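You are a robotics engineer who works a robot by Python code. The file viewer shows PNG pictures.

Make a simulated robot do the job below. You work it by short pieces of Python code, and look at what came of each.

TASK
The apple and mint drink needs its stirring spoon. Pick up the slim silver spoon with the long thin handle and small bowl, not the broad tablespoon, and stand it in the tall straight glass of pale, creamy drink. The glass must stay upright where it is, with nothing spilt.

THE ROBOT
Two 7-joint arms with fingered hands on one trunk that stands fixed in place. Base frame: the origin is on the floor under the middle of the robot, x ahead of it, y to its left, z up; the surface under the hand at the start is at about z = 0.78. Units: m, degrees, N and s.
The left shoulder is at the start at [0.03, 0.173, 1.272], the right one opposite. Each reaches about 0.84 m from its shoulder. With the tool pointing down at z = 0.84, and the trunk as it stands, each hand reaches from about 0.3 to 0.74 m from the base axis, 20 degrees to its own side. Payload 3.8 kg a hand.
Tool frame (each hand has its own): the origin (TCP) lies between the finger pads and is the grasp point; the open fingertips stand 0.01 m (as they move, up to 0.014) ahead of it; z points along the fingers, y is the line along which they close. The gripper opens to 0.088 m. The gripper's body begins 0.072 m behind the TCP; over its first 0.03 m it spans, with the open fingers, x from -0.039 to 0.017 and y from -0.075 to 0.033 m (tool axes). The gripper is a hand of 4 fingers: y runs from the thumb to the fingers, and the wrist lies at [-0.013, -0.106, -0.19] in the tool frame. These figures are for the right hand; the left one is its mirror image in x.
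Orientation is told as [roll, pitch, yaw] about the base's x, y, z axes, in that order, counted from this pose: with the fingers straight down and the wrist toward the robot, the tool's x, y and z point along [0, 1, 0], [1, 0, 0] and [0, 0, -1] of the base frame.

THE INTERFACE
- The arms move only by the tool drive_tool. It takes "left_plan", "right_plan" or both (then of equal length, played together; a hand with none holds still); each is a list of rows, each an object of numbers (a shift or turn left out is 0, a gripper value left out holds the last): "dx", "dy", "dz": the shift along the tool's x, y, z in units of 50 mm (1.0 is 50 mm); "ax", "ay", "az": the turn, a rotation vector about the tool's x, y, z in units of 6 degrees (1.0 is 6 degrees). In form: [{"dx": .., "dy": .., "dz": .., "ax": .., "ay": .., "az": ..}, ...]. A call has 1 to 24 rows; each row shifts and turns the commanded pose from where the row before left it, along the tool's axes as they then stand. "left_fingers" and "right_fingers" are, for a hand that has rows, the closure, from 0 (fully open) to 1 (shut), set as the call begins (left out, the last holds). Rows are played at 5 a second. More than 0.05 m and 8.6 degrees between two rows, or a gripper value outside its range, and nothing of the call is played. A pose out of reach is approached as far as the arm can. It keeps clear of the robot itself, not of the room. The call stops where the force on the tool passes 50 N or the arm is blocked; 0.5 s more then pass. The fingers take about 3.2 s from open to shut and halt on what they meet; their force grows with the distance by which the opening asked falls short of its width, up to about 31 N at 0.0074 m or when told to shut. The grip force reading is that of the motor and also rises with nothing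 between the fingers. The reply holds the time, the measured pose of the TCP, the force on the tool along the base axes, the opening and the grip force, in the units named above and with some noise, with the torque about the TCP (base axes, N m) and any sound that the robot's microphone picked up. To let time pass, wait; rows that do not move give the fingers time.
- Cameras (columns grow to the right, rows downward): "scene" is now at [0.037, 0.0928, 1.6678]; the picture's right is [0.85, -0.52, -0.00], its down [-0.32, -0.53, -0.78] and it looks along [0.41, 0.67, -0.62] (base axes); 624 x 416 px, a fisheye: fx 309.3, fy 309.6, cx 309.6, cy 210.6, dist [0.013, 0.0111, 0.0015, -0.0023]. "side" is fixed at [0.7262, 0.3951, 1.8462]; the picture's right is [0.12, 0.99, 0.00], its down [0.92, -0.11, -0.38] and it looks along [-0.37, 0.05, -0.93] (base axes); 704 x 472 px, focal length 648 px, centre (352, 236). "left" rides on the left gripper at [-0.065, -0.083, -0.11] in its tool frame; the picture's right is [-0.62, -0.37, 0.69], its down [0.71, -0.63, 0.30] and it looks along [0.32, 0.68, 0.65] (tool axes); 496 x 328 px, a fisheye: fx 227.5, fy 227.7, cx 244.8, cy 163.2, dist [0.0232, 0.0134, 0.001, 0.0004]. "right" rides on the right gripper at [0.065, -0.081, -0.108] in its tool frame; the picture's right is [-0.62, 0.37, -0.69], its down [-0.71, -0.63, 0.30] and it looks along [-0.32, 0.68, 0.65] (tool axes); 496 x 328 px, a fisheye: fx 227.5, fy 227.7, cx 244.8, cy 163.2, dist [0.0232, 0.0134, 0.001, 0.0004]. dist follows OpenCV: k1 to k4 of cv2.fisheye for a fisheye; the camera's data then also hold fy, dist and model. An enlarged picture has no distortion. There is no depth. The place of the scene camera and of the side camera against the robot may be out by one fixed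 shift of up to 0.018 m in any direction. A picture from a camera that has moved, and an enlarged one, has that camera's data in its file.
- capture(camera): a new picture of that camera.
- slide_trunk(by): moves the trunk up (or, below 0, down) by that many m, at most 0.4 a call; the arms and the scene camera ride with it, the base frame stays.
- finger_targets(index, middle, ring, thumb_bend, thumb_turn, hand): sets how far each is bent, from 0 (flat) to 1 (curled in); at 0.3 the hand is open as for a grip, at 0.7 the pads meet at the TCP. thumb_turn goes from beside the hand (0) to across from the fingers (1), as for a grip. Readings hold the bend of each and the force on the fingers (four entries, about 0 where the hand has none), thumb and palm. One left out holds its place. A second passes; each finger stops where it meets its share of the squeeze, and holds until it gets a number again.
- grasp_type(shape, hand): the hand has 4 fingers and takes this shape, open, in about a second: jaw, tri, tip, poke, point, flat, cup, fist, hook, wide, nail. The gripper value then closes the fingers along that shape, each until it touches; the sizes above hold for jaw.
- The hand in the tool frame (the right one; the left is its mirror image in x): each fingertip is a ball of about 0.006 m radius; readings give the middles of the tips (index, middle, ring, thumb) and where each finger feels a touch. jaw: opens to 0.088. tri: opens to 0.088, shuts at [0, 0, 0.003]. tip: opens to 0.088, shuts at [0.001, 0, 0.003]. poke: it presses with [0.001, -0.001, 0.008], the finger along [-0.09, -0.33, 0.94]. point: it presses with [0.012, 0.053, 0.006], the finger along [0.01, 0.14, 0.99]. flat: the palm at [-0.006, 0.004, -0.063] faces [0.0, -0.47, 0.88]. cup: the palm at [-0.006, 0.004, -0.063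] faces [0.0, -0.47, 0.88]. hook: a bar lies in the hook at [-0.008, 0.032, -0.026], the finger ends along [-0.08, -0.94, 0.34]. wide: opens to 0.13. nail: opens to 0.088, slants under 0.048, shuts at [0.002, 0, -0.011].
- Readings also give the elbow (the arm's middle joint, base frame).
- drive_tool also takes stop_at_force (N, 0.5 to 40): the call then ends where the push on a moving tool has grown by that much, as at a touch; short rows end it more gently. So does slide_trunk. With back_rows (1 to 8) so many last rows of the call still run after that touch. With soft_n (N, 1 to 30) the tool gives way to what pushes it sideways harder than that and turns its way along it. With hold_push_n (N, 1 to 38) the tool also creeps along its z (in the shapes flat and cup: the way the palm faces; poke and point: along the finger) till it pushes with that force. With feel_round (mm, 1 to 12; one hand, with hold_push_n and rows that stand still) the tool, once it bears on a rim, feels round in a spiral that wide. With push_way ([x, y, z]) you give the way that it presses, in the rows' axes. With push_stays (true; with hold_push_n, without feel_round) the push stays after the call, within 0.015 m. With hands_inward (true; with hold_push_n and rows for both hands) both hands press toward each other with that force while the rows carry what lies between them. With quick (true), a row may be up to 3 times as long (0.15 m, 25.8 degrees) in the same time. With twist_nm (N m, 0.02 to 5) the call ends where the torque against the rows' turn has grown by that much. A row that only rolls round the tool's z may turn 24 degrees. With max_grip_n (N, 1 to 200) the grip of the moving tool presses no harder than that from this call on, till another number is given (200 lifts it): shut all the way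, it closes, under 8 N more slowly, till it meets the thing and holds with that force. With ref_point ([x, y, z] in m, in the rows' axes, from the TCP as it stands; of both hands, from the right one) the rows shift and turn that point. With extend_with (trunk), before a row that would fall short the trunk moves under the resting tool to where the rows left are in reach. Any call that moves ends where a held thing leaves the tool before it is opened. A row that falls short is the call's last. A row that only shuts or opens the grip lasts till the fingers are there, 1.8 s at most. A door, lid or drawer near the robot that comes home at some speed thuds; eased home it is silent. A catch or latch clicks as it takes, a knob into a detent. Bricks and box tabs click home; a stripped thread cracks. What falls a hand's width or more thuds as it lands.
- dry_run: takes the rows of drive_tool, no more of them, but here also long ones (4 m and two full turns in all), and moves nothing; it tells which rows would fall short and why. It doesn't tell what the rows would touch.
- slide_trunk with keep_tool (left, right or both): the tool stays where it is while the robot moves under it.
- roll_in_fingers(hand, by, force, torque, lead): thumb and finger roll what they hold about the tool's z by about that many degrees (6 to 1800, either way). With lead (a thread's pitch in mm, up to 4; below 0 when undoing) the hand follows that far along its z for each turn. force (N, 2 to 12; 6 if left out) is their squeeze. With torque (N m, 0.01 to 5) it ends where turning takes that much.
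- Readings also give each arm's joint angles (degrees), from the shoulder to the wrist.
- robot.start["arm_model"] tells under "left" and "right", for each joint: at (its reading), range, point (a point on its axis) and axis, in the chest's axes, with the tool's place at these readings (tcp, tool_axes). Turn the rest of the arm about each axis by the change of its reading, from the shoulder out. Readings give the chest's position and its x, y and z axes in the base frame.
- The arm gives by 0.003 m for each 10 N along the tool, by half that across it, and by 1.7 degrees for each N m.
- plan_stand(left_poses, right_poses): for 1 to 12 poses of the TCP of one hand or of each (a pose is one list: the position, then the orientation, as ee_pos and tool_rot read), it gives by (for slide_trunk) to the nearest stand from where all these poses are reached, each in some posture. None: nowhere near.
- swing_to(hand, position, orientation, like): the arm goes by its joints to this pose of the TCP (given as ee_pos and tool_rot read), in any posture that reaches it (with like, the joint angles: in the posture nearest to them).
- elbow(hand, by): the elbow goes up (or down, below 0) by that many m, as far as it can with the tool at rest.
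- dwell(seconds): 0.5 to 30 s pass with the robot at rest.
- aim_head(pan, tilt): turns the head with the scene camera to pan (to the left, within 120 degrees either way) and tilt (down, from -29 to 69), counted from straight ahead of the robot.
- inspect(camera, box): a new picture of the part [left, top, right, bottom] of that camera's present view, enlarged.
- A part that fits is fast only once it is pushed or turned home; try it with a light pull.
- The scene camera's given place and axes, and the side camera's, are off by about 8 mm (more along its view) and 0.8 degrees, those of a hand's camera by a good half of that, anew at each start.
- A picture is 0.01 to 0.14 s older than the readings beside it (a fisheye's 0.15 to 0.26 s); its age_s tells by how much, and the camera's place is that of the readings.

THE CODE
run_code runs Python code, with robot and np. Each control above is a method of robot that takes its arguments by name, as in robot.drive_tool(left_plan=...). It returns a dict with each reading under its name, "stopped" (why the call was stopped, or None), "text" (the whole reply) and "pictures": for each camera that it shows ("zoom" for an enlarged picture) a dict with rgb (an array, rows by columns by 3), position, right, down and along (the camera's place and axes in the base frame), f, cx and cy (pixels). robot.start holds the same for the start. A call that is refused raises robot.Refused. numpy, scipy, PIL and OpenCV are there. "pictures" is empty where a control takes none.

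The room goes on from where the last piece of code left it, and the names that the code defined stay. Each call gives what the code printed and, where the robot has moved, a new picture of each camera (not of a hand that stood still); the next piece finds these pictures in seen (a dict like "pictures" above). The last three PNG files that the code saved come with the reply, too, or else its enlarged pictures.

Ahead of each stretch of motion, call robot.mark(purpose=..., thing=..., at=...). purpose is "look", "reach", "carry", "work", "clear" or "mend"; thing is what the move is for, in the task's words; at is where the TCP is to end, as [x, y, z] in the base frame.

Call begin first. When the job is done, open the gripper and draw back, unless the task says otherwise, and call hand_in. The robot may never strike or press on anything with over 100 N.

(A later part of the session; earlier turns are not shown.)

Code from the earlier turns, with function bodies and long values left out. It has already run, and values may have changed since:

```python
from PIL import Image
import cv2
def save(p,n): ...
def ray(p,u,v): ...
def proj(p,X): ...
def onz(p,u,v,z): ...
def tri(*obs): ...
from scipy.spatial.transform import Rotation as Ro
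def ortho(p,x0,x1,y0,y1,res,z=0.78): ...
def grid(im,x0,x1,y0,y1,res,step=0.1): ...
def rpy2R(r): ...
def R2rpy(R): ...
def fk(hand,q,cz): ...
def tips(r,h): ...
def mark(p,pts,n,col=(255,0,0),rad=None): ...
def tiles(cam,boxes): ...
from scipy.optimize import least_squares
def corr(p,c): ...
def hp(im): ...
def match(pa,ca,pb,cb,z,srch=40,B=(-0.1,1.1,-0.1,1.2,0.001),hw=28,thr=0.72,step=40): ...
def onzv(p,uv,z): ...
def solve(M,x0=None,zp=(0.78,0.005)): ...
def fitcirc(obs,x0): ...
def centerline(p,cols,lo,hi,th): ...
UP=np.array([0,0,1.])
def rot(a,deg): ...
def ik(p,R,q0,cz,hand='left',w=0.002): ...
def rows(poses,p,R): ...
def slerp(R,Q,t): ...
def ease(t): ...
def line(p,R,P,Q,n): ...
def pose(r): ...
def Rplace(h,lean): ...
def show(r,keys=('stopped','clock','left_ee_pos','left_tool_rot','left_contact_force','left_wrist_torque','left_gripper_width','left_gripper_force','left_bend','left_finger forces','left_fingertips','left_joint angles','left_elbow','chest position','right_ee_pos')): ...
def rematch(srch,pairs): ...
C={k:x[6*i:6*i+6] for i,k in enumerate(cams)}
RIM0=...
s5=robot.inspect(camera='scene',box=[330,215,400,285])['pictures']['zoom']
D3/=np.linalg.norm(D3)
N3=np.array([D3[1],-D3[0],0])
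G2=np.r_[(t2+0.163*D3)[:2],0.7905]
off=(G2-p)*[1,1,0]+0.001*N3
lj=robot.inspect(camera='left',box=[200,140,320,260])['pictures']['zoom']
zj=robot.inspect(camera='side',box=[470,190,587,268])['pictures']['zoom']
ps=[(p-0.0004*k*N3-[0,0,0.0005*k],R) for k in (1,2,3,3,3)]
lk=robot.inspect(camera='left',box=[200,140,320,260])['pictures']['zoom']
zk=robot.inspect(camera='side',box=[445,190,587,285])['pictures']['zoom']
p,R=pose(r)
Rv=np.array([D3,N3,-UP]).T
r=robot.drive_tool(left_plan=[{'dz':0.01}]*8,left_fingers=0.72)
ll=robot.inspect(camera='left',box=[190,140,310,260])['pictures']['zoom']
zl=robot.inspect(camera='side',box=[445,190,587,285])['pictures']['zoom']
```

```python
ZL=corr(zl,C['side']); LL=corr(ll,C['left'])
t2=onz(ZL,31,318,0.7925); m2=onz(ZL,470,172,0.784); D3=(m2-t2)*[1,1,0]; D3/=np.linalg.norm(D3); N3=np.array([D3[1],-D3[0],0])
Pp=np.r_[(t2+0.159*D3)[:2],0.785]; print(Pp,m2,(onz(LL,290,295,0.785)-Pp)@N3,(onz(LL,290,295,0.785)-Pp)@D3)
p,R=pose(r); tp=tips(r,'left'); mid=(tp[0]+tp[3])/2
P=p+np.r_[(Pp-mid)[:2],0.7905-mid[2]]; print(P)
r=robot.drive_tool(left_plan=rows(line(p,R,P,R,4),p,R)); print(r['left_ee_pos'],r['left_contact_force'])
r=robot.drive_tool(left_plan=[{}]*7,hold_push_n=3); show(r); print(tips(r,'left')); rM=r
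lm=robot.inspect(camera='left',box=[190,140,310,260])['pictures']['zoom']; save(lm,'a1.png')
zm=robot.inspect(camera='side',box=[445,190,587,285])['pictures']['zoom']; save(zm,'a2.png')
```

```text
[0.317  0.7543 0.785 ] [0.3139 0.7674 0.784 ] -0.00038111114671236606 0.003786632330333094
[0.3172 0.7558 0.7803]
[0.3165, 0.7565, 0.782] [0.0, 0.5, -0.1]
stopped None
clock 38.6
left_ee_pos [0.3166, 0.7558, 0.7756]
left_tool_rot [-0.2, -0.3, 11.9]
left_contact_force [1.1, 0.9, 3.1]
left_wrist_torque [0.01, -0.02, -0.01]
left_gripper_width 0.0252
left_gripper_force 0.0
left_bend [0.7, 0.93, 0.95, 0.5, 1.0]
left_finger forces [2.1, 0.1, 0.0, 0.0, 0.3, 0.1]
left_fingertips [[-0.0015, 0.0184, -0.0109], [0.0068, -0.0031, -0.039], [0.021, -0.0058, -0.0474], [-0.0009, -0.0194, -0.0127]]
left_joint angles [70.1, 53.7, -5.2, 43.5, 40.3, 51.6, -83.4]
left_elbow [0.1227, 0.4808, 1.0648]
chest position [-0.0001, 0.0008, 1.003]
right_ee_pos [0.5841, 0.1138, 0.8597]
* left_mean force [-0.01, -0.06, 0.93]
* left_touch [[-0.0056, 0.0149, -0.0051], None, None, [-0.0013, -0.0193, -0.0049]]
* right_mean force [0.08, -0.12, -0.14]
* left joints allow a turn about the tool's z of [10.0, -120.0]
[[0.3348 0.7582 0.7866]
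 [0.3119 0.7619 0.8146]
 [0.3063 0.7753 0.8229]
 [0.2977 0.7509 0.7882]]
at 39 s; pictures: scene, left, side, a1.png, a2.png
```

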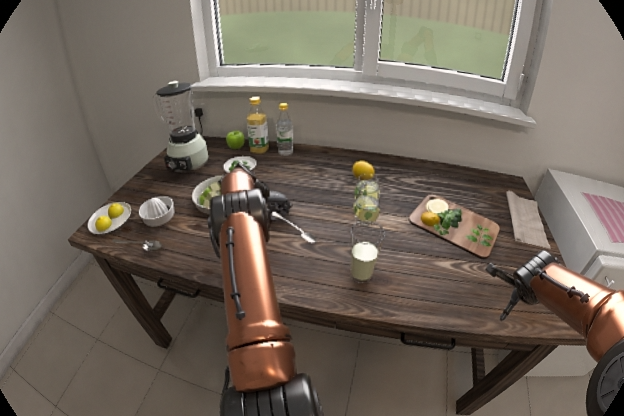

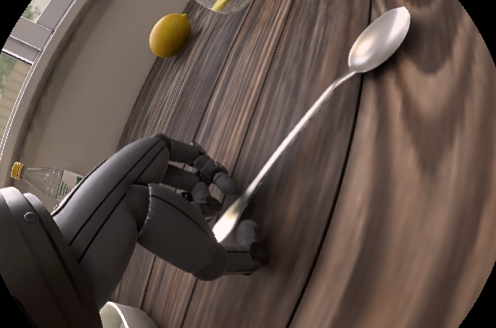

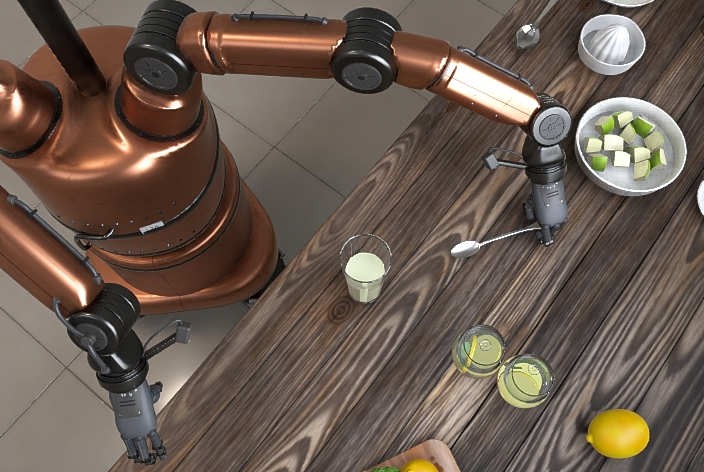

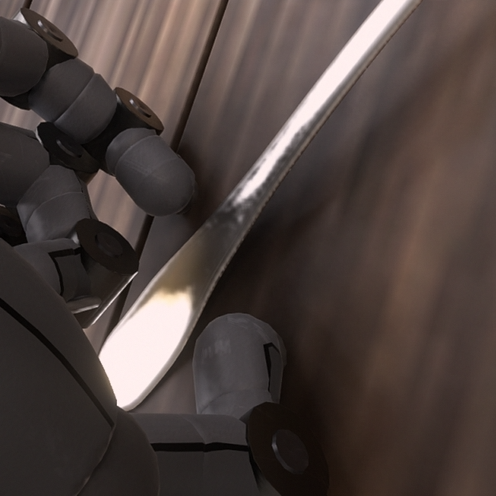

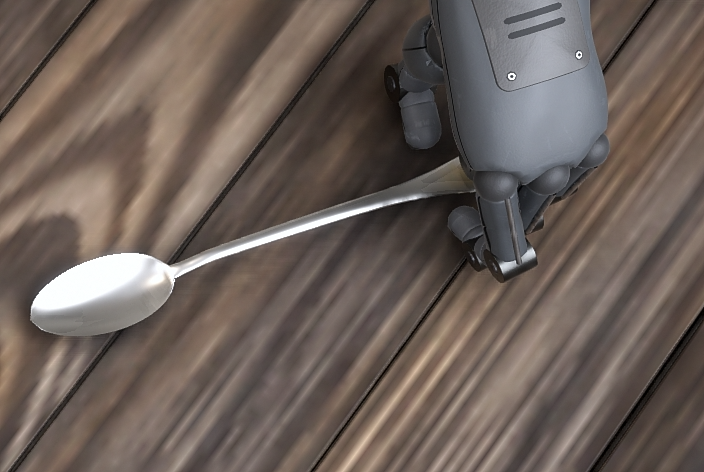

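```python
r=robot.drive_tool(left_plan=[{}]*6,left_fingers=1.0,max_grip_n=5,hold_push_n=3); show(r); print(tips(r,'left')); rN=r
ln=robot.inspect(camera='left',box=[190,160,280,250])['pictures']['zoom']; Image.fromarray((255*(ln['rgb']/255)**0.6).astype(np.uint8)).save('a1.png')
zn=robot.inspect(camera='side',box=[445,190,587,285])['pictures']['zoom']; save(zn,'a2.png')
```

```text
stopped None
clock 41.1
left_ee_pos [0.3175, 0.7551, 0.7764]
left_tool_rot [-0.1, -0.2, 11.9]
left_contact_force [-1.0, 0.6, 3.7]
left_wrist_torque [-0.01, 0.02, -0.03]
left_gripper_width 0.0051
left_gripper_force 4.8
left_bend [0.76, 0.99, 1.0, 0.5, 1.0]
left_finger forces [4.7, 0.0, 0.0, 0.1, 5.8, 0.0]
left_fingertips [[-0.0041, 0.0038, -0.0113], [0.0067, -0.0032, -0.0465], [0.0209, -0.0044, -0.0531], [-0.0019, -0.0125, -0.0133]]
left_joint angles [70.0, 53.5, -5.3, 43.6, 40.2, 51.6, -83.3]
left_elbow [0.1212, 0.4765, 1.0631]
chest position [-0.0003, 0.0006, 1.003]
right_ee_pos [0.584, 0.1136, 0.8598]
* left_mean force [-0.55, -0.09, 4.12]
* left_touch [[-0.0034, -0.0003, -0.008], None, None, [-0.0018, -0.0107, -0.0076]]
* right_mean force [0.14, -0.04, -0.24]
* left joints allow a turn about the tool's z of [10.0, -120.0]
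[[0.322  0.7519 0.7877]
 [0.3128 0.761  0.8229]
 [0.3087 0.7747 0.8294]
 [0.3056 0.7507 0.7897]]
at 41 s; pictures: scene, left, side, a1.png, a2.png
```

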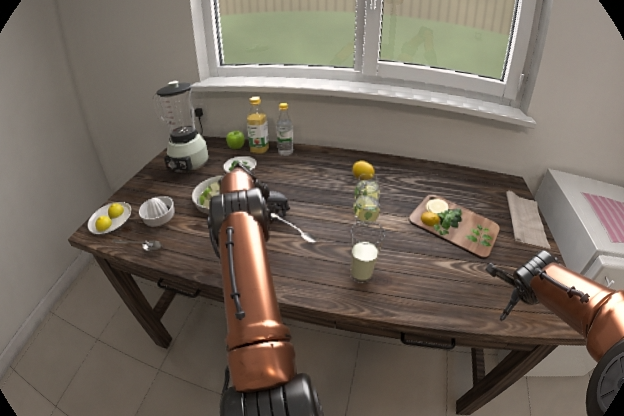

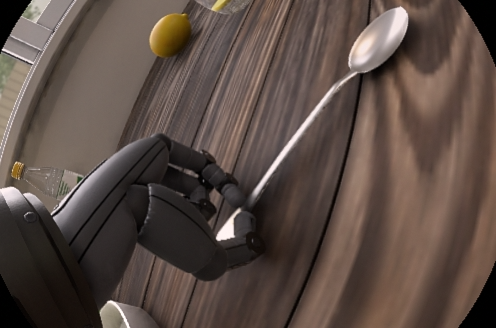

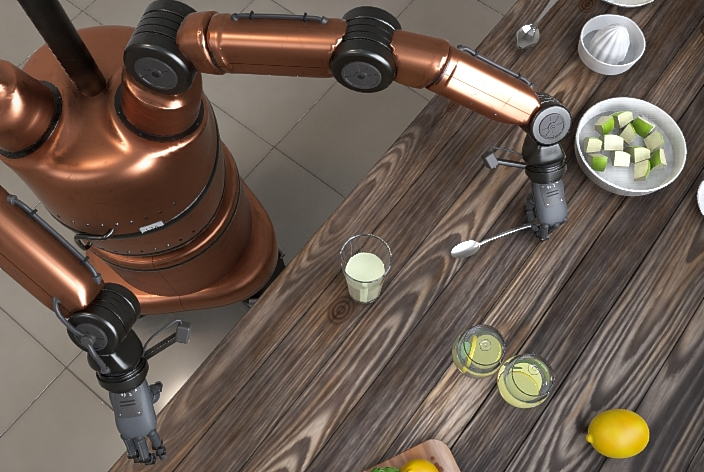

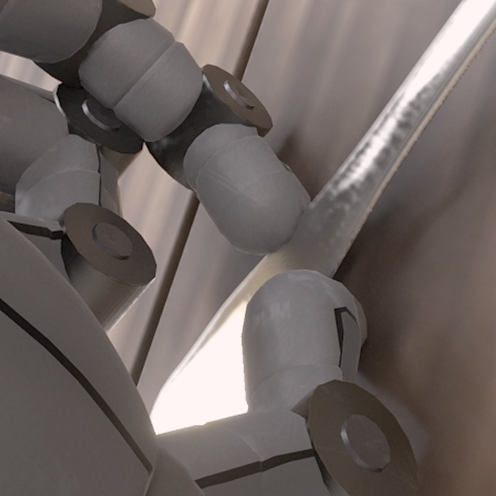

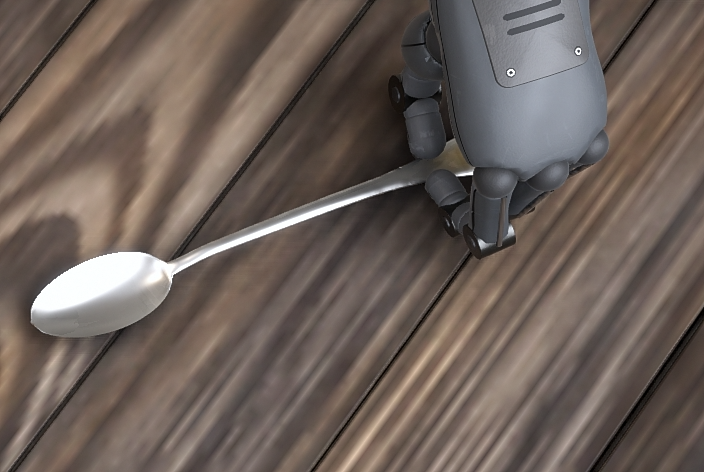

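```python
GL=np.array([0.3927,0.4427,0.9295])
robot.mark(purpose='carry',thing='slim silver spoon',at=[0.393,0.443,0.94])
p,R=pose(r)
ps=[(p+[0,0,h],R) for h in (0.004,0.010,0.018,0.026,0.032)]
r=robot.drive_tool(left_plan=rows(ps,p,R)); show(r); print(tips(r,'left')); rO=r
lo_=robot.inspect(camera='left',box=[190,160,280,250])['pictures']['zoom']; Image.fromarray((255*(lo_['rgb']/255)**0.6).astype(np.uint8)).save('a1.png')
zo=robot.inspect(camera='side',box=[445,180,587,275])['pictures']['zoom']; save(zo,'a2.png')
```

```text
stopped None
clock 42.5
left_ee_pos [0.3149, 0.7568, 0.806]
left_tool_rot [-0.1, -0.2, 11.8]
left_contact_force [-0.1, 1.0, -0.7]
left_wrist_torque [0.02, 0.02, 0.04]
left_gripper_width 0.0
left_gripper_force 5.0
left_bend [0.76, 1.0, 1.0, 0.5, 1.0]
left_finger forces [7.9, 0.1, 0.1, 0.1, 11.8, 0.0]
left_fingertips [[-0.0032, 0.0019, -0.01], [0.0074, -0.0022, -0.0471], [0.0213, -0.0042, -0.055], [-0.002, -0.0126, -0.0114]]
left_joint angles [69.6, 50.2, -5.8, 44.4, 39.2, 53.7, -81.5]
left_elbow [0.1199, 0.4771, 1.0845]
chest position [-0.0001, 0.0009, 1.003]
right_ee_pos [0.5841, 0.1139, 0.8597]
* left_touch [[-0.0022, -0.0004, -0.0058], None, None, [-0.0037, -0.0093, -0.0057]]
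* left joints allow a turn about the tool's z of [10.0, -130.0]
[[0.3174 0.7541 0.816 ]
 [0.3111 0.7636 0.8531]
 [0.3062 0.7768 0.8609]
 [0.3029 0.7523 0.8174]]
at 42 s; pictures: scene, left, side, a1.png, a2.png
```

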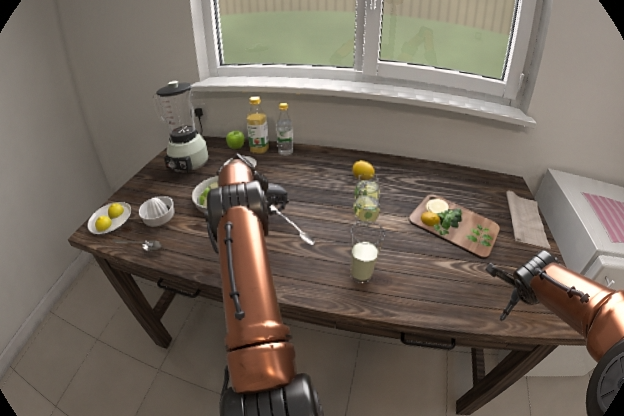

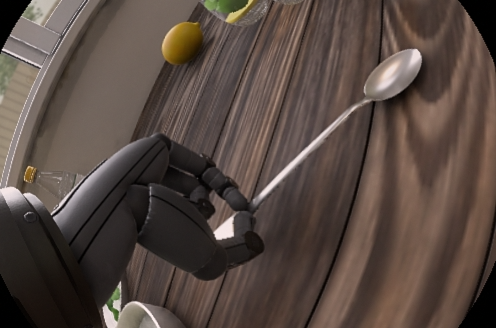

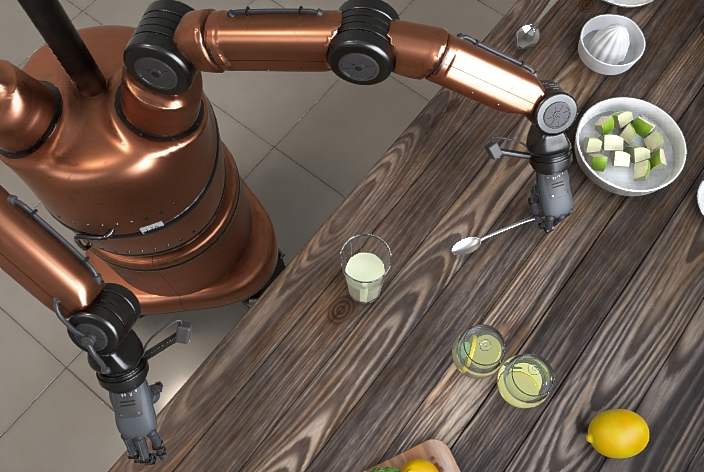

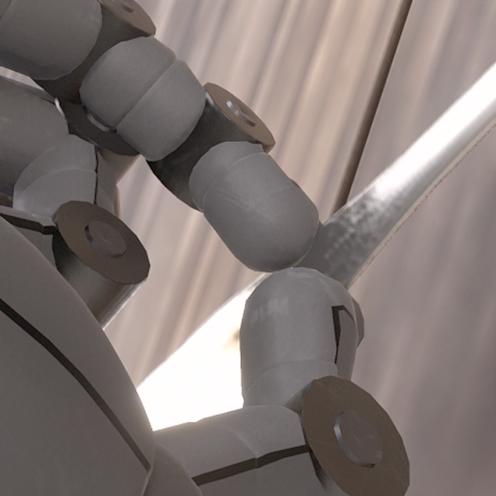

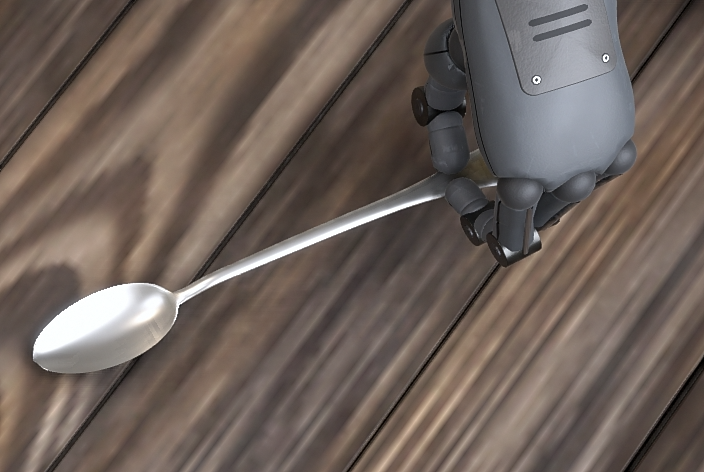

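```python
KT=np.array([-0.003,-0.005,-0.0057])
p,R=pose(r); K0=p+R@KT
ss=np.linspace(0,0.04,21); hh=0.0125*((0.03-ss)/0.03)**2
def hK(phi): a=np.radians(phi); return 0.780+np.max((0.159-ss)*np.sin(a)+(0.0045-hh)*np.cos(a))
phis=np.linspace(0,30,301); ph0=phis[np.argmin([abs(hK(a)-K0[2]) for a in phis])]; print(K0,ph0)
ps=[];n=18
for k in range(1,n+1):
    t=ease(k/n); ph=ph0+(90-ph0)*t
    Q=rot(R[:,1],(ph-ph0)*0.96)@R
    K=np.r_[K0[:2]-0.04*t*D3[:2],hK(ph)+0.02*ease(np.clip((k-12)/6,0,1))]
    ps.append((K-Q@KT,Q))
pl=rows(ps,p,R); d=robot.dry_run(left_plan=pl); print(d['text'])
q=r['left_joint angles']
for P,Q in ps[2::3]:
    q,e=ik(P,Q,q,1.003); print(q.round(),fk('left',q,1.003)[2][[3,5]].round(3).tolist(),(P+Q@[-0.065,-0.083,-0.11]).round(3))
if 'every row is in reach' in d['text']:
    r=robot.drive_tool(left_plan=pl); show(r); rP=r
    lp=robot.inspect(camera='left',box=[190,160,280,250])['pictures']['zoom']; Image.fromarray((255*(lp['rgb']/255)**0.6).astype(np.uint8)).save('a1.png')
```

```text
[0.3106 0.7528 0.8117] 11.9
every row is in reach
left fingertips at the last pose, as now bent (base frame): [[0.329, 0.711, 0.961], [0.332, 0.677, 0.981], [0.331, 0.674, 0.996], [0.316, 0.706, 0.963]]
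[ 68.  44.  -5.  55.  39.  45. -86.] [[0.12, 0.463, 1.117], [0.212, 0.727, 1.01]] [0.249 0.664 0.923]
[ 66.  33.  -2.  73.  39.  26. -97.] [[0.112, 0.436, 1.176], [0.223, 0.677, 1.037]] [0.255 0.636 0.936]
[  72.   24.   13.   89.   33.    0. -104.] [[0.086, 0.412, 1.215], [0.236, 0.615, 1.054]] [0.262 0.607 0.943]
[  73.   20.   18.  101.   20.  -23. -101.] [[0.082, 0.398, 1.231], [0.247, 0.564, 1.043]] [0.266 0.59  0.934]
[  70.   20.   18.  107.   16.  -40. -105.] [[0.087, 0.395, 1.233], [0.254, 0.533, 1.027]] [0.267 0.584 0.926]
[  69.   20.   18.  109.   15.  -46. -107.] [[0.089, 0.393, 1.234], [0.256, 0.523, 1.022]] [0.267 0.584 0.926]
stopped None
clock 46.3
left_ee_pos [0.3264, 0.7209, 0.9611]
left_tool_rot [74.8, -0.3, 11.9]
left_contact_force [0.2, 0.0, -0.7]
left_wrist_torque [-0.01, 0.03, 0.0]
left_gripper_width 0.0
left_gripper_force 5.0
left_bend [0.76, 1.0, 1.0, 0.5, 1.0]
left_finger forces [16.2, 0.0, 0.0, 0.1, 12.6, 0.0]
left_fingertips [[-0.0032, 0.0019, -0.01], [0.0074, -0.0022, -0.0471], [0.0213, -0.0042, -0.055], [-0.002, -0.0126, -0.0114]]
left_joint angles [79.0, 21.2, 29.9, 108.9, 16.5, -47.4, -112.6]
left_elbow [0.0753, 0.4044, 1.2266]
chest position [0.0, 0.001, 1.0027]
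right_ee_pos [0.5842, 0.1139, 0.8596]
* left_touch [[-0.0018, -0.0011, -0.0061], None, None, [-0.0031, -0.0088, -0.0058]]
* left joints allow a turn about the tool's z of [30.0, -360.0]
at 46 s; pictures: scene, left, side, a1.png
```

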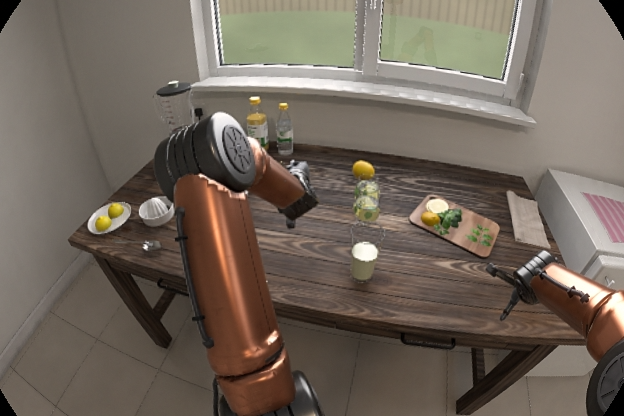

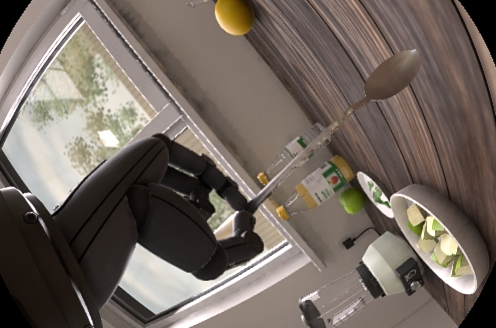

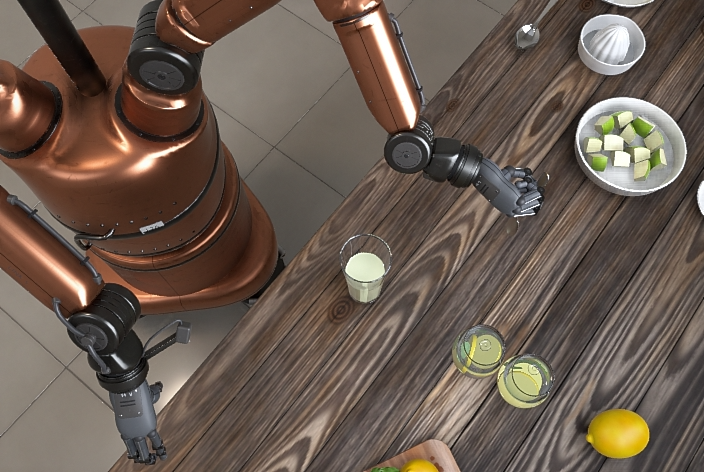

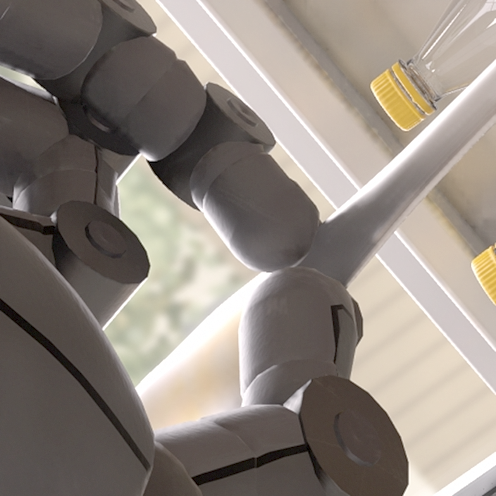

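```python
p,R=pose(r); pO,RO=pose(rO)
Lw=corr(seen['left'],C['left'])
lp2=robot.inspect(camera='left',box=[335,30,435,130])['pictures']['zoom']
zp=robot.inspect(camera='side',box=[475,160,592,238])['pictures']['zoom']
ZO=corr(zo,C['side'])
o,d=ray(Lw,418,51); ot,dt=R.T@(o-p),R.T@d
o2,d2=ray(ZO,33,357); o2t,d2t=RO.T@(o2-pO),RO.T@d2
tt=np.linalg.lstsq(np.c_[dt,-d2t],o2t-ot,rcond=None)[0]; TT=(ot+tt[0]*dt+o2t+tt[1]*d2t)/2
print(TT,ot+tt[0]*dt-o2t-tt[1]*d2t,np.linalg.norm(TT-KT),p+R@TT,R@(TT-KT))
mark(corr(lp2,C['left']),[p+R@TT],'a1.png'); mark(corr(zp,C['side']),[p+R@TT,p+R@KT],'a2.png')
S5=corr(s5,C['scene'])
RIM=[(corr(p_,C[k]),uv) for p_,k,uv in RIM0]+[(S5,[(320,79),(195,160),(462,185),(345,263)])]
g_,e=fitcirc(RIM,[0.39,0.44,0.92,0.037]); print(g_,e)
im=s5['rgb'].copy()
for z,rad in ((g_[2],g_[3]),(0.869,0.031),(0.792,0.026),(0.781,0.029)):
    a=np.linspace(0,2*np.pi,60); uv=proj(S5,np.c_[g_[0]+rad*np.cos(a),g_[1]+rad*np.sin(a),np.full(60,z)])
    cv2.polylines(im,[uv.round().astype(np.int32).reshape(-1,1,2)],True,(255,0,0))
Image.fromarray(im).save('a3.png')
```

```text
[-0.1596 -0.0014  0.0195] [-0.003  -0.003  -0.0001] 0.15862645149406665 [0.3306 0.6983 0.802 ] [ 0.0078 -0.0154 -0.1577]
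[0.3925 0.4429 0.9291 0.0396] 0.0009614908805797434
at 46 s; pictures: a1.png, a2.png, a3.png
```

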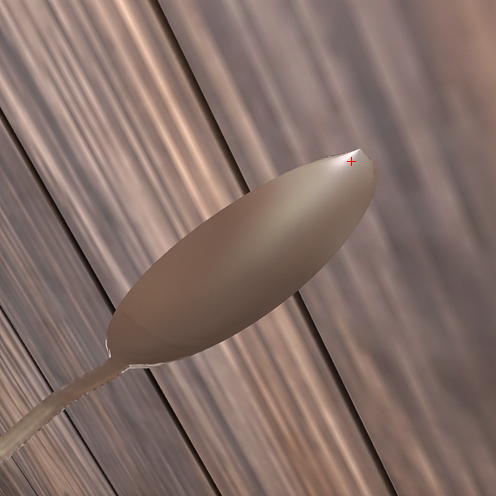

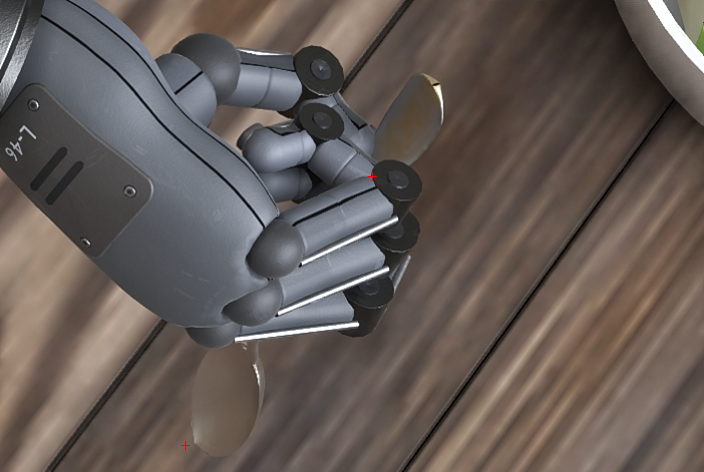

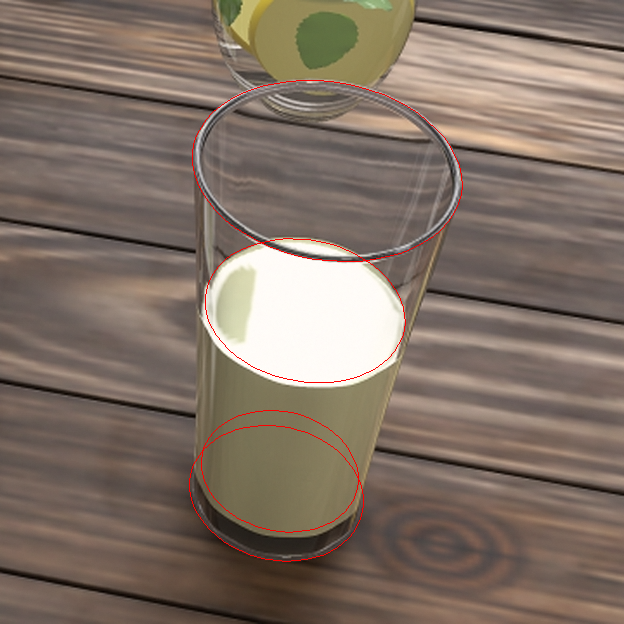

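```python
GL=np.array([0.3925,0.4429,0.929]); TT=np.array([-0.161,-0.002,0.021])
p,R=pose(r); H=np.array([np.cos(np.radians(102)),np.sin(np.radians(102)),0]); NH=np.array([H[1],-H[0],0])
def Rlean(R,lean):
    u=R@(KT-TT); u/=np.linalg.norm(u); w=UP*np.cos(np.radians(lean))+H*np.sin(np.radians(lean))
    ax=np.cross(u,w); return Ro.from_rotvec(ax/np.linalg.norm(ax)*np.arcsin(np.linalg.norm(ax))).as_matrix()@R
Qh=Rlean(R,8); T0=p+R@TT; T1=np.r_[GL[:2],0.955]
c1_=T0+[0,0,0.17]; c2_=T1+(T0-T1)*[0.3,0.3,0]+[0,0,0.05]
ps=[];n=24
for k in range(1,n+1):
    t=ease(k/n); Tp=(1-t)**3*T0+3*t*(1-t)**2*c1_+3*t*t*(1-t)*c2_+t**3*T1; Q=slerp(R,Qh,t); ps.append((Tp-Q@TT,Q))
q=r['left_joint angles']
for P,Q in ps[2::3]:
    q,e=ik(P,Q,q,1.003); Tp=P+Q@TT; print(q.round(),fk('left',q,1.003)[2][[3,5]].round(3).tolist(),(P+Q@[-0.065,-0.083,-0.11]).round(3),'tip',np.linalg.norm((Tp-GL)[:2]).round(3),Tp[2].round(3))
Qf=Rlean(R,18); Pf=np.r_[GL[:2],0.79]-0.016*H-Qf@TT
d=robot.dry_run(left_plan=rows(ps[1::2]+line(ps[-1][0],Qh,Pf,Qf,8),p,R)); print(d['text'],Pf)
if 'every row is in reach' in d['text']:
    robot.mark(purpose='carry',thing='slim silver spoon',at=Pf.tolist())
    r=robot.drive_tool(left_plan=rows(ps,p,R)); show(r); rQ=r
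    p,R=pose(r)
    lq=robot.inspect(camera='left',box=[335,10,475,150])['pictures']['zoom']; mark(corr(lq,C['left']),[p+R@TT,GL],'a1.png')
    zq=robot.inspect(camera='side',box=[290,190,460,310])['pictures']['zoom']; mark(corr(zq,C['side']),[p+R@TT,GL],'a2.png')
    sq=robot.inspect(camera='scene',box=[320,190,410,280])['pictures']['zoom']; mark(corr(sq,C['scene']),[p+R@TT,GL],'a3.png')
```

```text
[  79.   18.   30.  109.   19.  -45. -114.] [[0.073, 0.392, 1.239], [0.26, 0.522, 1.044]] [0.271 0.583 0.948] tip 0.263 0.821
[  78.   11.   30.  108.   26.  -39. -117.] [[0.067, 0.362, 1.264], [0.263, 0.513, 1.094]] [0.274 0.572 0.998] tip 0.251 0.87
[  75.    3.   32.  109.   38.  -35. -126.] [[0.06, 0.323, 1.289], [0.271, 0.481, 1.148]] [0.282 0.54  1.051] tip 0.218 0.923
[  73.   -4.   36.  112.   53.  -36. -136.] [[0.052, 0.285, 1.307], [0.285, 0.429, 1.187]] [0.296 0.487 1.09 ] tip 0.162 0.96
[  69.   -8.   42.  116.   64.  -42. -143.] [[0.045, 0.26, 1.316], [0.301, 0.369, 1.204]] [0.311 0.426 1.106] tip 0.098 0.975
[  65.   -8.   48.  119.   69.  -51. -144.] [[0.045, 0.255, 1.317], [0.314, 0.318, 1.202]] [0.324 0.375 1.104] tip 0.044 0.972
[  63.   -6.   52.  121.   71.  -58. -143.] [[0.05, 0.263, 1.314], [0.322, 0.287, 1.192]] [0.332 0.343 1.093] tip 0.011 0.961
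[  62.   -4.   53.  122.   71.  -61. -142.] [[0.053, 0.269, 1.312], [0.325, 0.277, 1.186]] [0.335 0.333 1.088] tip 0.0 0.955
every row is in reach
left fingertips at the last pose, as now bent (base frame): [[0.392, 0.473, 0.944], [0.394, 0.444, 0.971], [0.392, 0.445, 0.986], [0.378, 0.469, 0.946]] [0.3892 0.483  0.9424]
stopped None
clock 51.3
left_ee_pos [0.3914, 0.4719, 1.1139]
left_tool_rot [72.4, 1.5, 11.9]
left_contact_force [0.6, 0.5, -0.2]
left_wrist_torque [-0.01, 0.02, -0.01]
left_gripper_width 0.0
left_gripper_force 5.1
left_bend [0.76, 1.0, 1.0, 0.5, 1.0]
left_finger forces [16.3, 0.0, 0.0, 0.0, 13.4, 0.1]
left_fingertips [[-0.0032, 0.0019, -0.01], [0.0074, -0.0022, -0.0471], [0.0213, -0.0042, -0.055], [-0.002, -0.0126, -0.0114]]
left_joint angles [60.6, -4.1, 51.8, 121.9, 71.1, -61.0, -142.8]
left_elbow [0.0546, 0.2706, 1.313]
chest position [0.0, 0.0008, 1.0025]
right_ee_pos [0.5842, 0.1138, 0.8597]
* left_touch [[-0.0017, -0.0011, -0.0055], None, None, [-0.0031, -0.0087, -0.0054]]
* left joints allow a turn about the tool's z of [10.0, -60.0]
at 51 s; pictures: scene, left, side, a1.png, a2.png, a3.png
```

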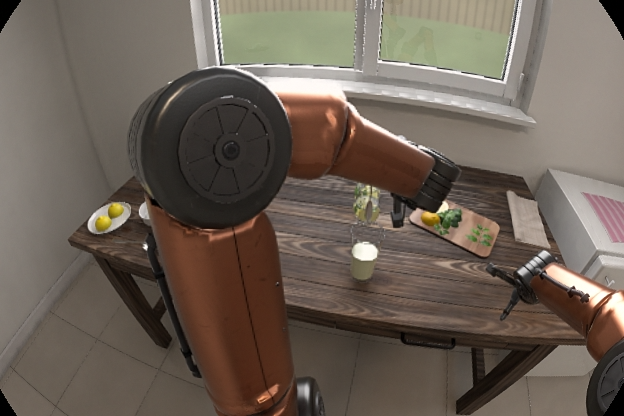

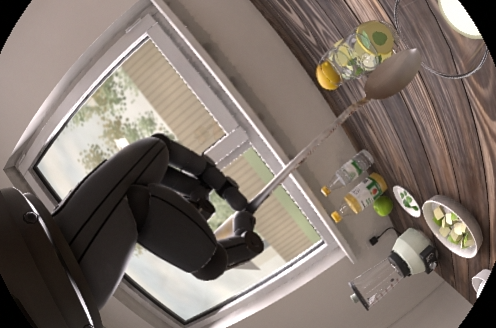

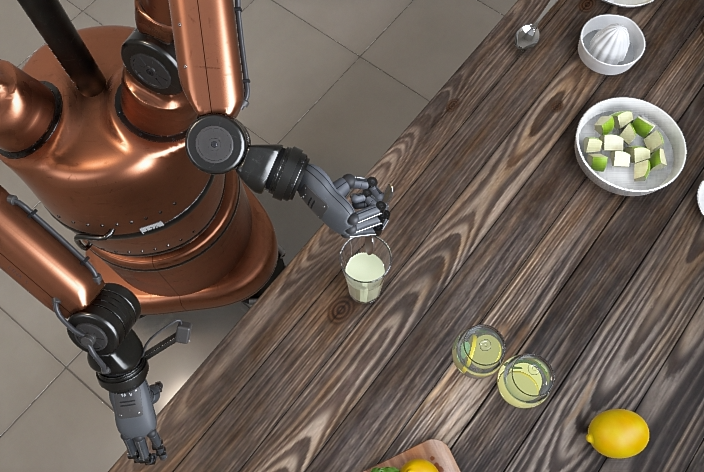

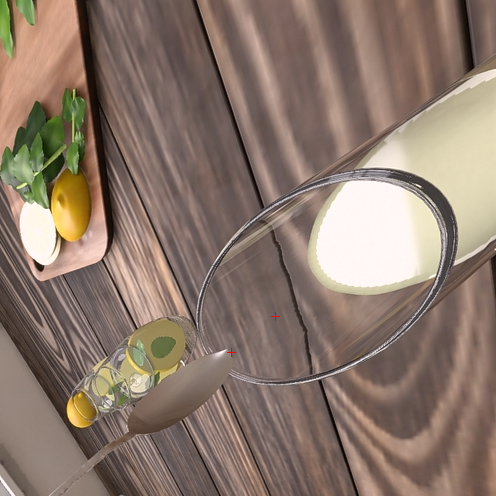

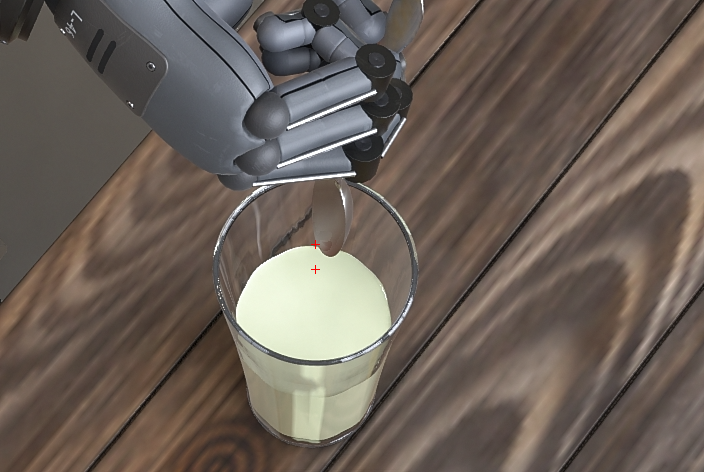

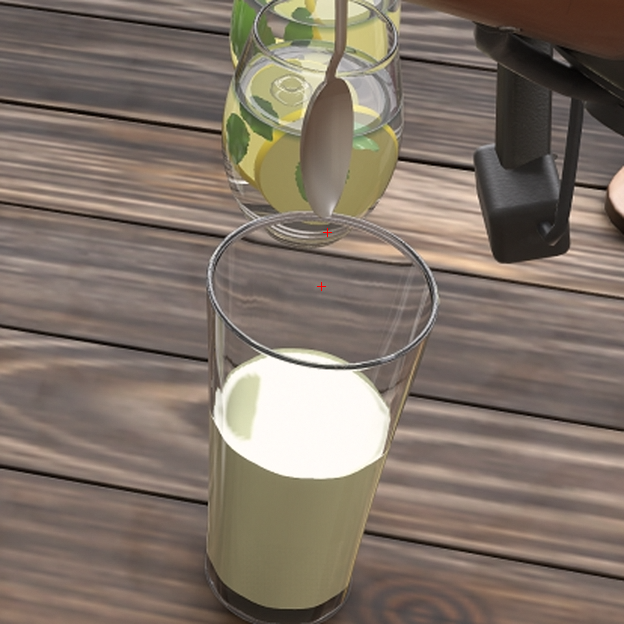

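```python
ZQ=corr(zq,C['side']);SQ=corr(sq,C['scene']);LQ=corr(lq,C['left'])
print('model tip',p+R@TT,'seen',tri((ZQ,322,252),(SQ,323,216)))
print('rim fixed cams',fitcirc([(ZQ,[(213,268),(419,268),(316,365),(245,195)]),(SQ,[(315,211),(206,282),(439,300),(335,369)])],[0.39,0.44,0.92,0.037]))
uv=np.array([(196,325),(365,168),(458,232),(270,386),(230,244),(400,337),(290,193),(330,376),(420,177)],float)
s_=least_squares(lambda x:np.linalg.norm(onzv(LQ,uv,x[2])[:,:2]-x[:2],axis=1)-0.0395,GL); print('rim hand cam',s_.x,s_.fun)
```

```text
model tip [0.3913 0.4426 0.9542] seen (array([0.3944, 0.4463, 0.956 ]), [0.0019, 0.0019])
rim fixed cams (array([0.3918, 0.4426, 0.9295, 0.0396]), np.float64(0.0007619655835019654))
rim hand cam [0.392  0.4399 0.9271] [ 0.0007  0.0005  0.0002  0.0004 -0.0011 -0.0003 -0.0001 -0.0005  0.0003]
at 51 s; pictures: none, as the robot has not moved
```

```python
GR=np.array([0.3905,0.4395,0.9275])
p,R=pose(r); Qf=Rlean(R,17.5); T0=p+R@TT; T1=np.r_[GR[:2],0.800]-0.015*H
ps=[];n=20
for k in range(1,n+1):
    t=ease(k/n); Q=slerp(R,Qf,t); ps.append((T0+(T1-T0)*t-Q@TT,Q))
pl=rows(ps,p,R); d=robot.dry_run(left_plan=pl); print(d['text'])
if 'every row is in reach' in d['text']:
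    r=robot.drive_tool(left_plan=pl); show(r); rR=r
    p,R=pose(r); print(p+R@TT,p+R@KT)
    lr=robot.inspect(camera='left',box=[170,110,350,290])['pictures']['zoom']; Image.fromarray((255*(lr['rgb']/255)**0.7).astype(np.uint8)).save('a1.png')
    zr=robot.inspect(camera='side',box=[290,210,440,310])['pictures']['zoom']; save(zr,'a2.png')
    sr=robot.inspect(camera='scene',box=[320,190,410,280])['pictures']['zoom']; save(sr,'a3.png')
```

```text
every row is in reach
left fingertips at the last pose, as now bent (base frame): [[0.392, 0.47, 0.956], [0.394, 0.441, 0.982], [0.392, 0.441, 0.997], [0.378, 0.466, 0.957]]
stopped None
clock 55.5
left_ee_pos [0.3883, 0.4797, 0.9533]
left_tool_rot [63.3, 0.8, 11.8]
left_contact_force [0.2, -0.3, -0.5]
left_wrist_torque [-0.03, 0.02, 0.0]
left_gripper_width 0.0
left_gripper_force 4.7
left_bend [0.76, 1.0, 1.0, 0.5, 1.0]
left_finger forces [16.3, 0.1, 0.0, 0.0, 14.0, 0.0]
left_fingertips [[-0.0032, 0.0019, -0.01], [0.0074, -0.0022, -0.0471], [0.0213, -0.0042, -0.055], [-0.002, -0.0126, -0.0114]]
left_joint angles [62.2, 17.2, 48.1, 131.9, 51.5, -72.0, -119.4]
left_elbow [0.1062, 0.3629, 1.2527]
chest position [0.0001, 0.001, 1.003]
right_ee_pos [0.5843, 0.1139, 0.8596]
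* left_touch [[-0.0022, -0.0005, -0.0061], None, None, [-0.003, -0.0098, -0.0065]]
* left joints allow a turn about the tool's z of [30.0, -310.0]
[0.3952 0.4264 0.8001] [0.3847 0.4724 0.9533]
at 56 s; pictures: scene, left, side, a1.png, a2.png, a3.png
```

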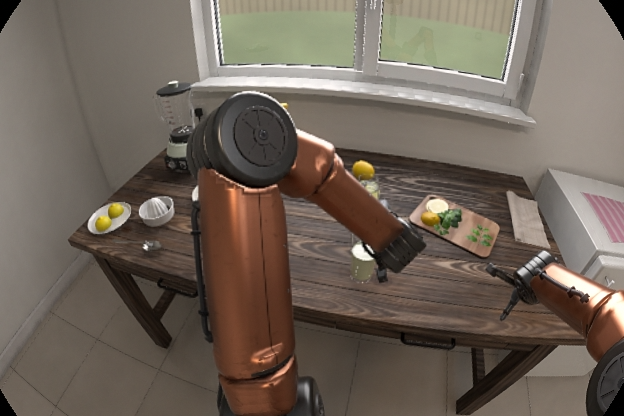

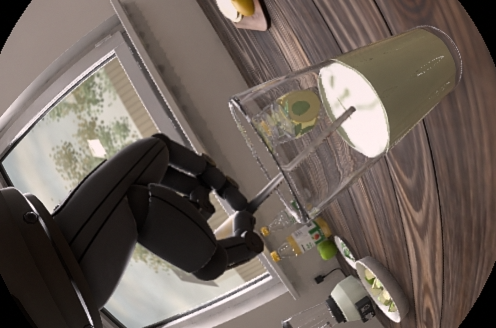

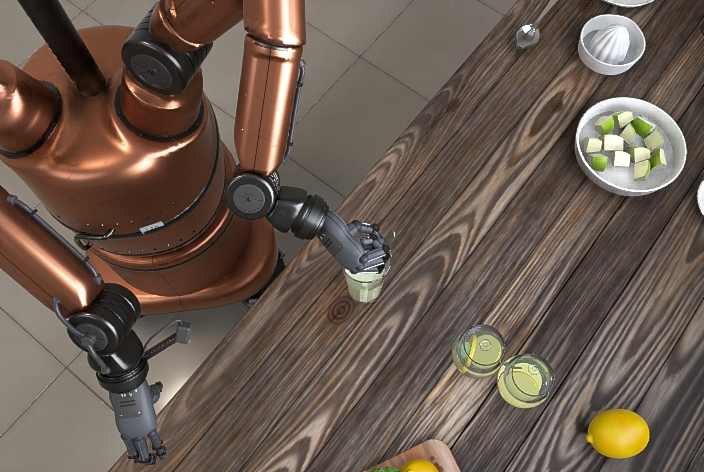

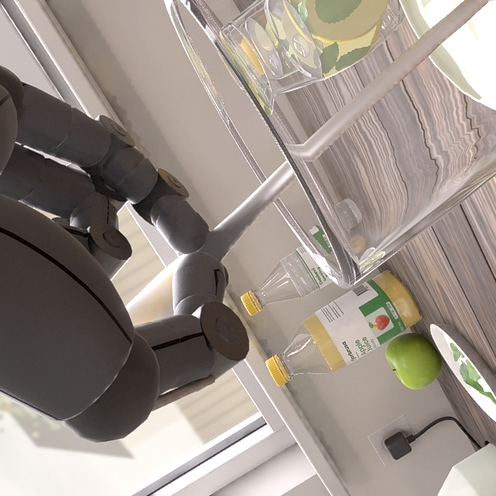

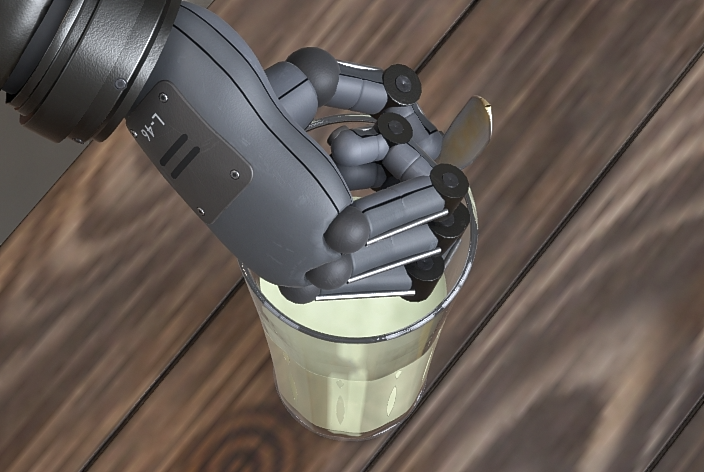

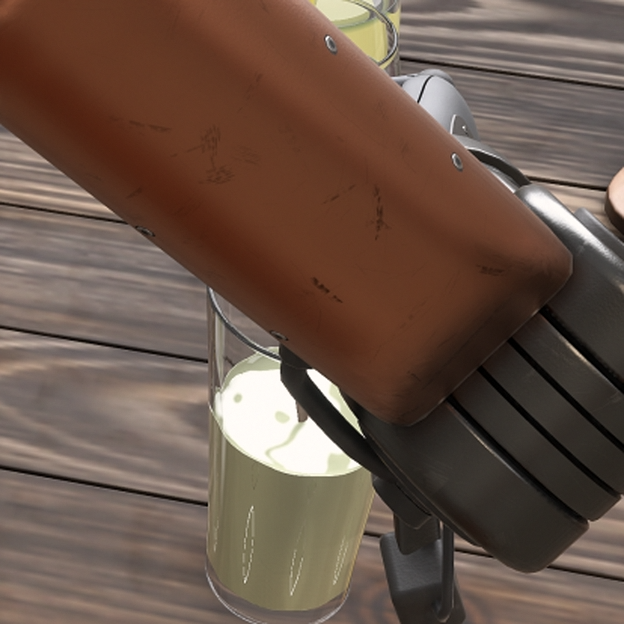

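```python
p,R=pose(r)
ps=[(p-[0,0,0.001*k]-0.0001*k*H,R) for k in range(1,15)]
r=robot.drive_tool(left_plan=rows(ps,p,R),stop_at_force=1.2); show(r); rS=r
p,R=pose(r); print(p+R@TT,p+R@KT)
lr=robot.inspect(camera='left',box=[170,110,350,290])['pictures']['zoom']; Image.fromarray((255*(lr['rgb']/255)**0.7).astype(np.uint8)).save('a1.png')
zr=robot.inspect(camera='side',box=[290,210,440,310])['pictures']['zoom']; save(zr,'a2.png')
```

```text
stopped stopped in row 14 (left hand): the force on the tool changed by as much as was asked; the commanded pose now lies on the row's line, as far along as the tool got
clock 59.0
left_ee_pos [0.3876, 0.4811, 0.9421]
left_tool_rot [63.3, 0.8, 11.8]
left_contact_force [0.2, -0.2, -0.4]
left_wrist_torque [0.0, -0.01, -0.01]
left_gripper_width 0.0
left_gripper_force 4.9
left_bend [0.76, 1.0, 1.0, 0.5, 1.0]
left_finger forces [17.3, 0.0, 0.1, 0.0, 12.4, 0.0]
left_fingertips [[-0.0032, 0.0019, -0.01], [0.0074, -0.0022, -0.0471], [0.0213, -0.0042, -0.055], [-0.002, -0.0126, -0.0114]]
left_joint angles [61.6, 19.1, 47.1, 132.1, 49.9, -73.4, -118.4]
left_elbow [0.1136, 0.3713, 1.2462]
chest position [0.0, 0.0009, 1.003]
right_ee_pos [0.5842, 0.1138, 0.8596]
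* left_touch [[-0.0023, -0.0009, -0.0064], None, None, [-0.0038, -0.0089, -0.0051]]
* left joints allow a turn about the tool's z of [30.0, -310.0]
* stopped in row 14 (left hand) the force on the tool changed by as much as was asked; the commanded pose now lies on the row's line, as far along as the tool got
[0.3945 0.4278 0.7889] [0.384  0.4738 0.9421]
at 59 s; pictures: scene, left, side, a1.png, a2.png
```

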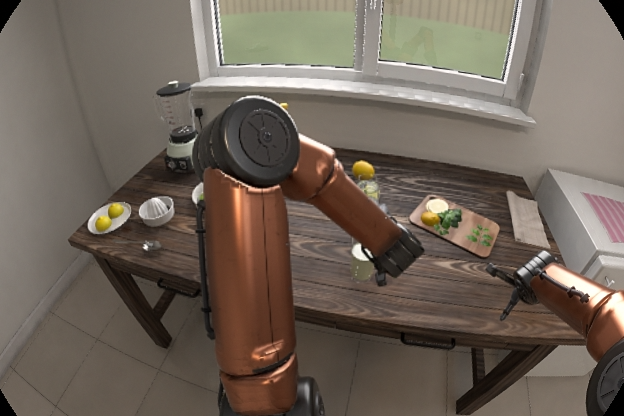

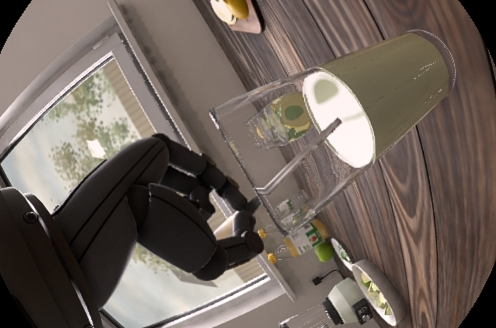

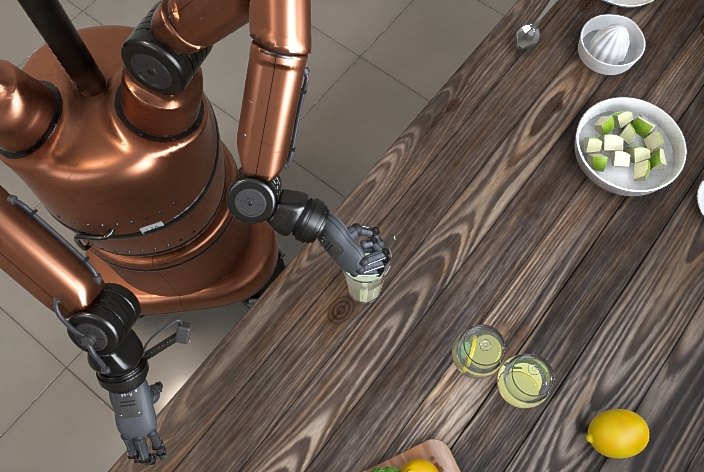

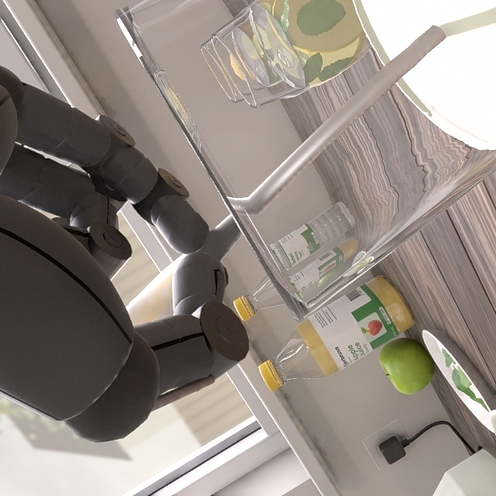

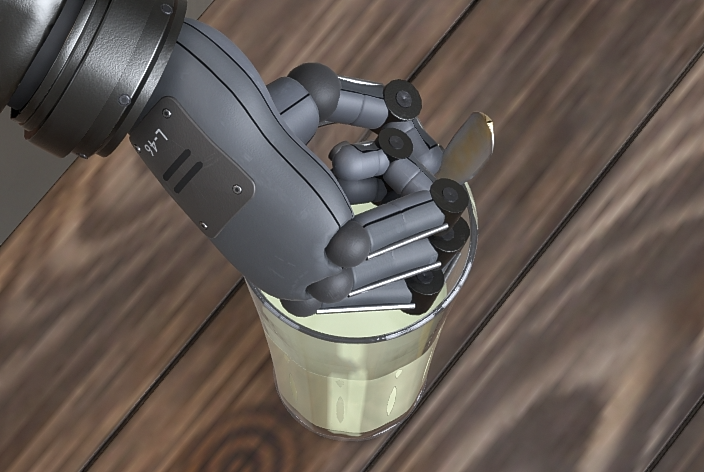

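```python
p,R=pose(r); PE=p-0.03*H+np.array([0,0,0.13])
robot.mark(purpose='clear',thing='slim silver spoon',at=PE.tolist())
r=robot.drive_tool(left_plan=[{}],left_fingers=0.66); show(r); rT=r
lr=robot.inspect(camera='left',box=[170,110,350,290])['pictures']['zoom']; Image.fromarray((255*(lr['rgb']/255)**0.7).astype(np.uint8)).save('a1.png')
zr=robot.inspect(camera='side',box=[290,210,440,310])['pictures']['zoom']; save(zr,'a2.png')
```

```text
stopped None
clock 60.3
left_ee_pos [0.3868, 0.4796, 0.943]
left_tool_rot [63.3, 0.8, 11.8]
left_contact_force [-0.8, 0.5, -0.9]
left_wrist_torque [0.01, 0.01, -0.02]
left_gripper_width 0.0312
left_gripper_force 0.0
left_bend [0.66, 0.93, 0.96, 0.46, 1.0]
left_finger forces [0.0, 0.0, 0.0, 0.0, 0.0, 0.0]
left_fingertips [[-0.0011, 0.0208, -0.0114], [0.0075, -0.0034, -0.0389], [0.021, -0.0055, -0.0473], [-0.0009, -0.0224, -0.0105]]
left_joint angles [61.5, 19.2, 47.1, 132.2, 49.9, -73.6, -118.3]
left_elbow [0.1136, 0.3713, 1.2462]
chest position [0.0, 0.0009, 1.003]
right_ee_pos [0.5842, 0.1138, 0.8597]
* left_mean force [0.05, 0.01, -0.01]
* right_mean force [0.12, -0.02, -0.25]
* left joints allow a turn about the tool's z of [30.0, -310.0]
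at 60 s; pictures: scene, left, side, a1.png, a2.png
```

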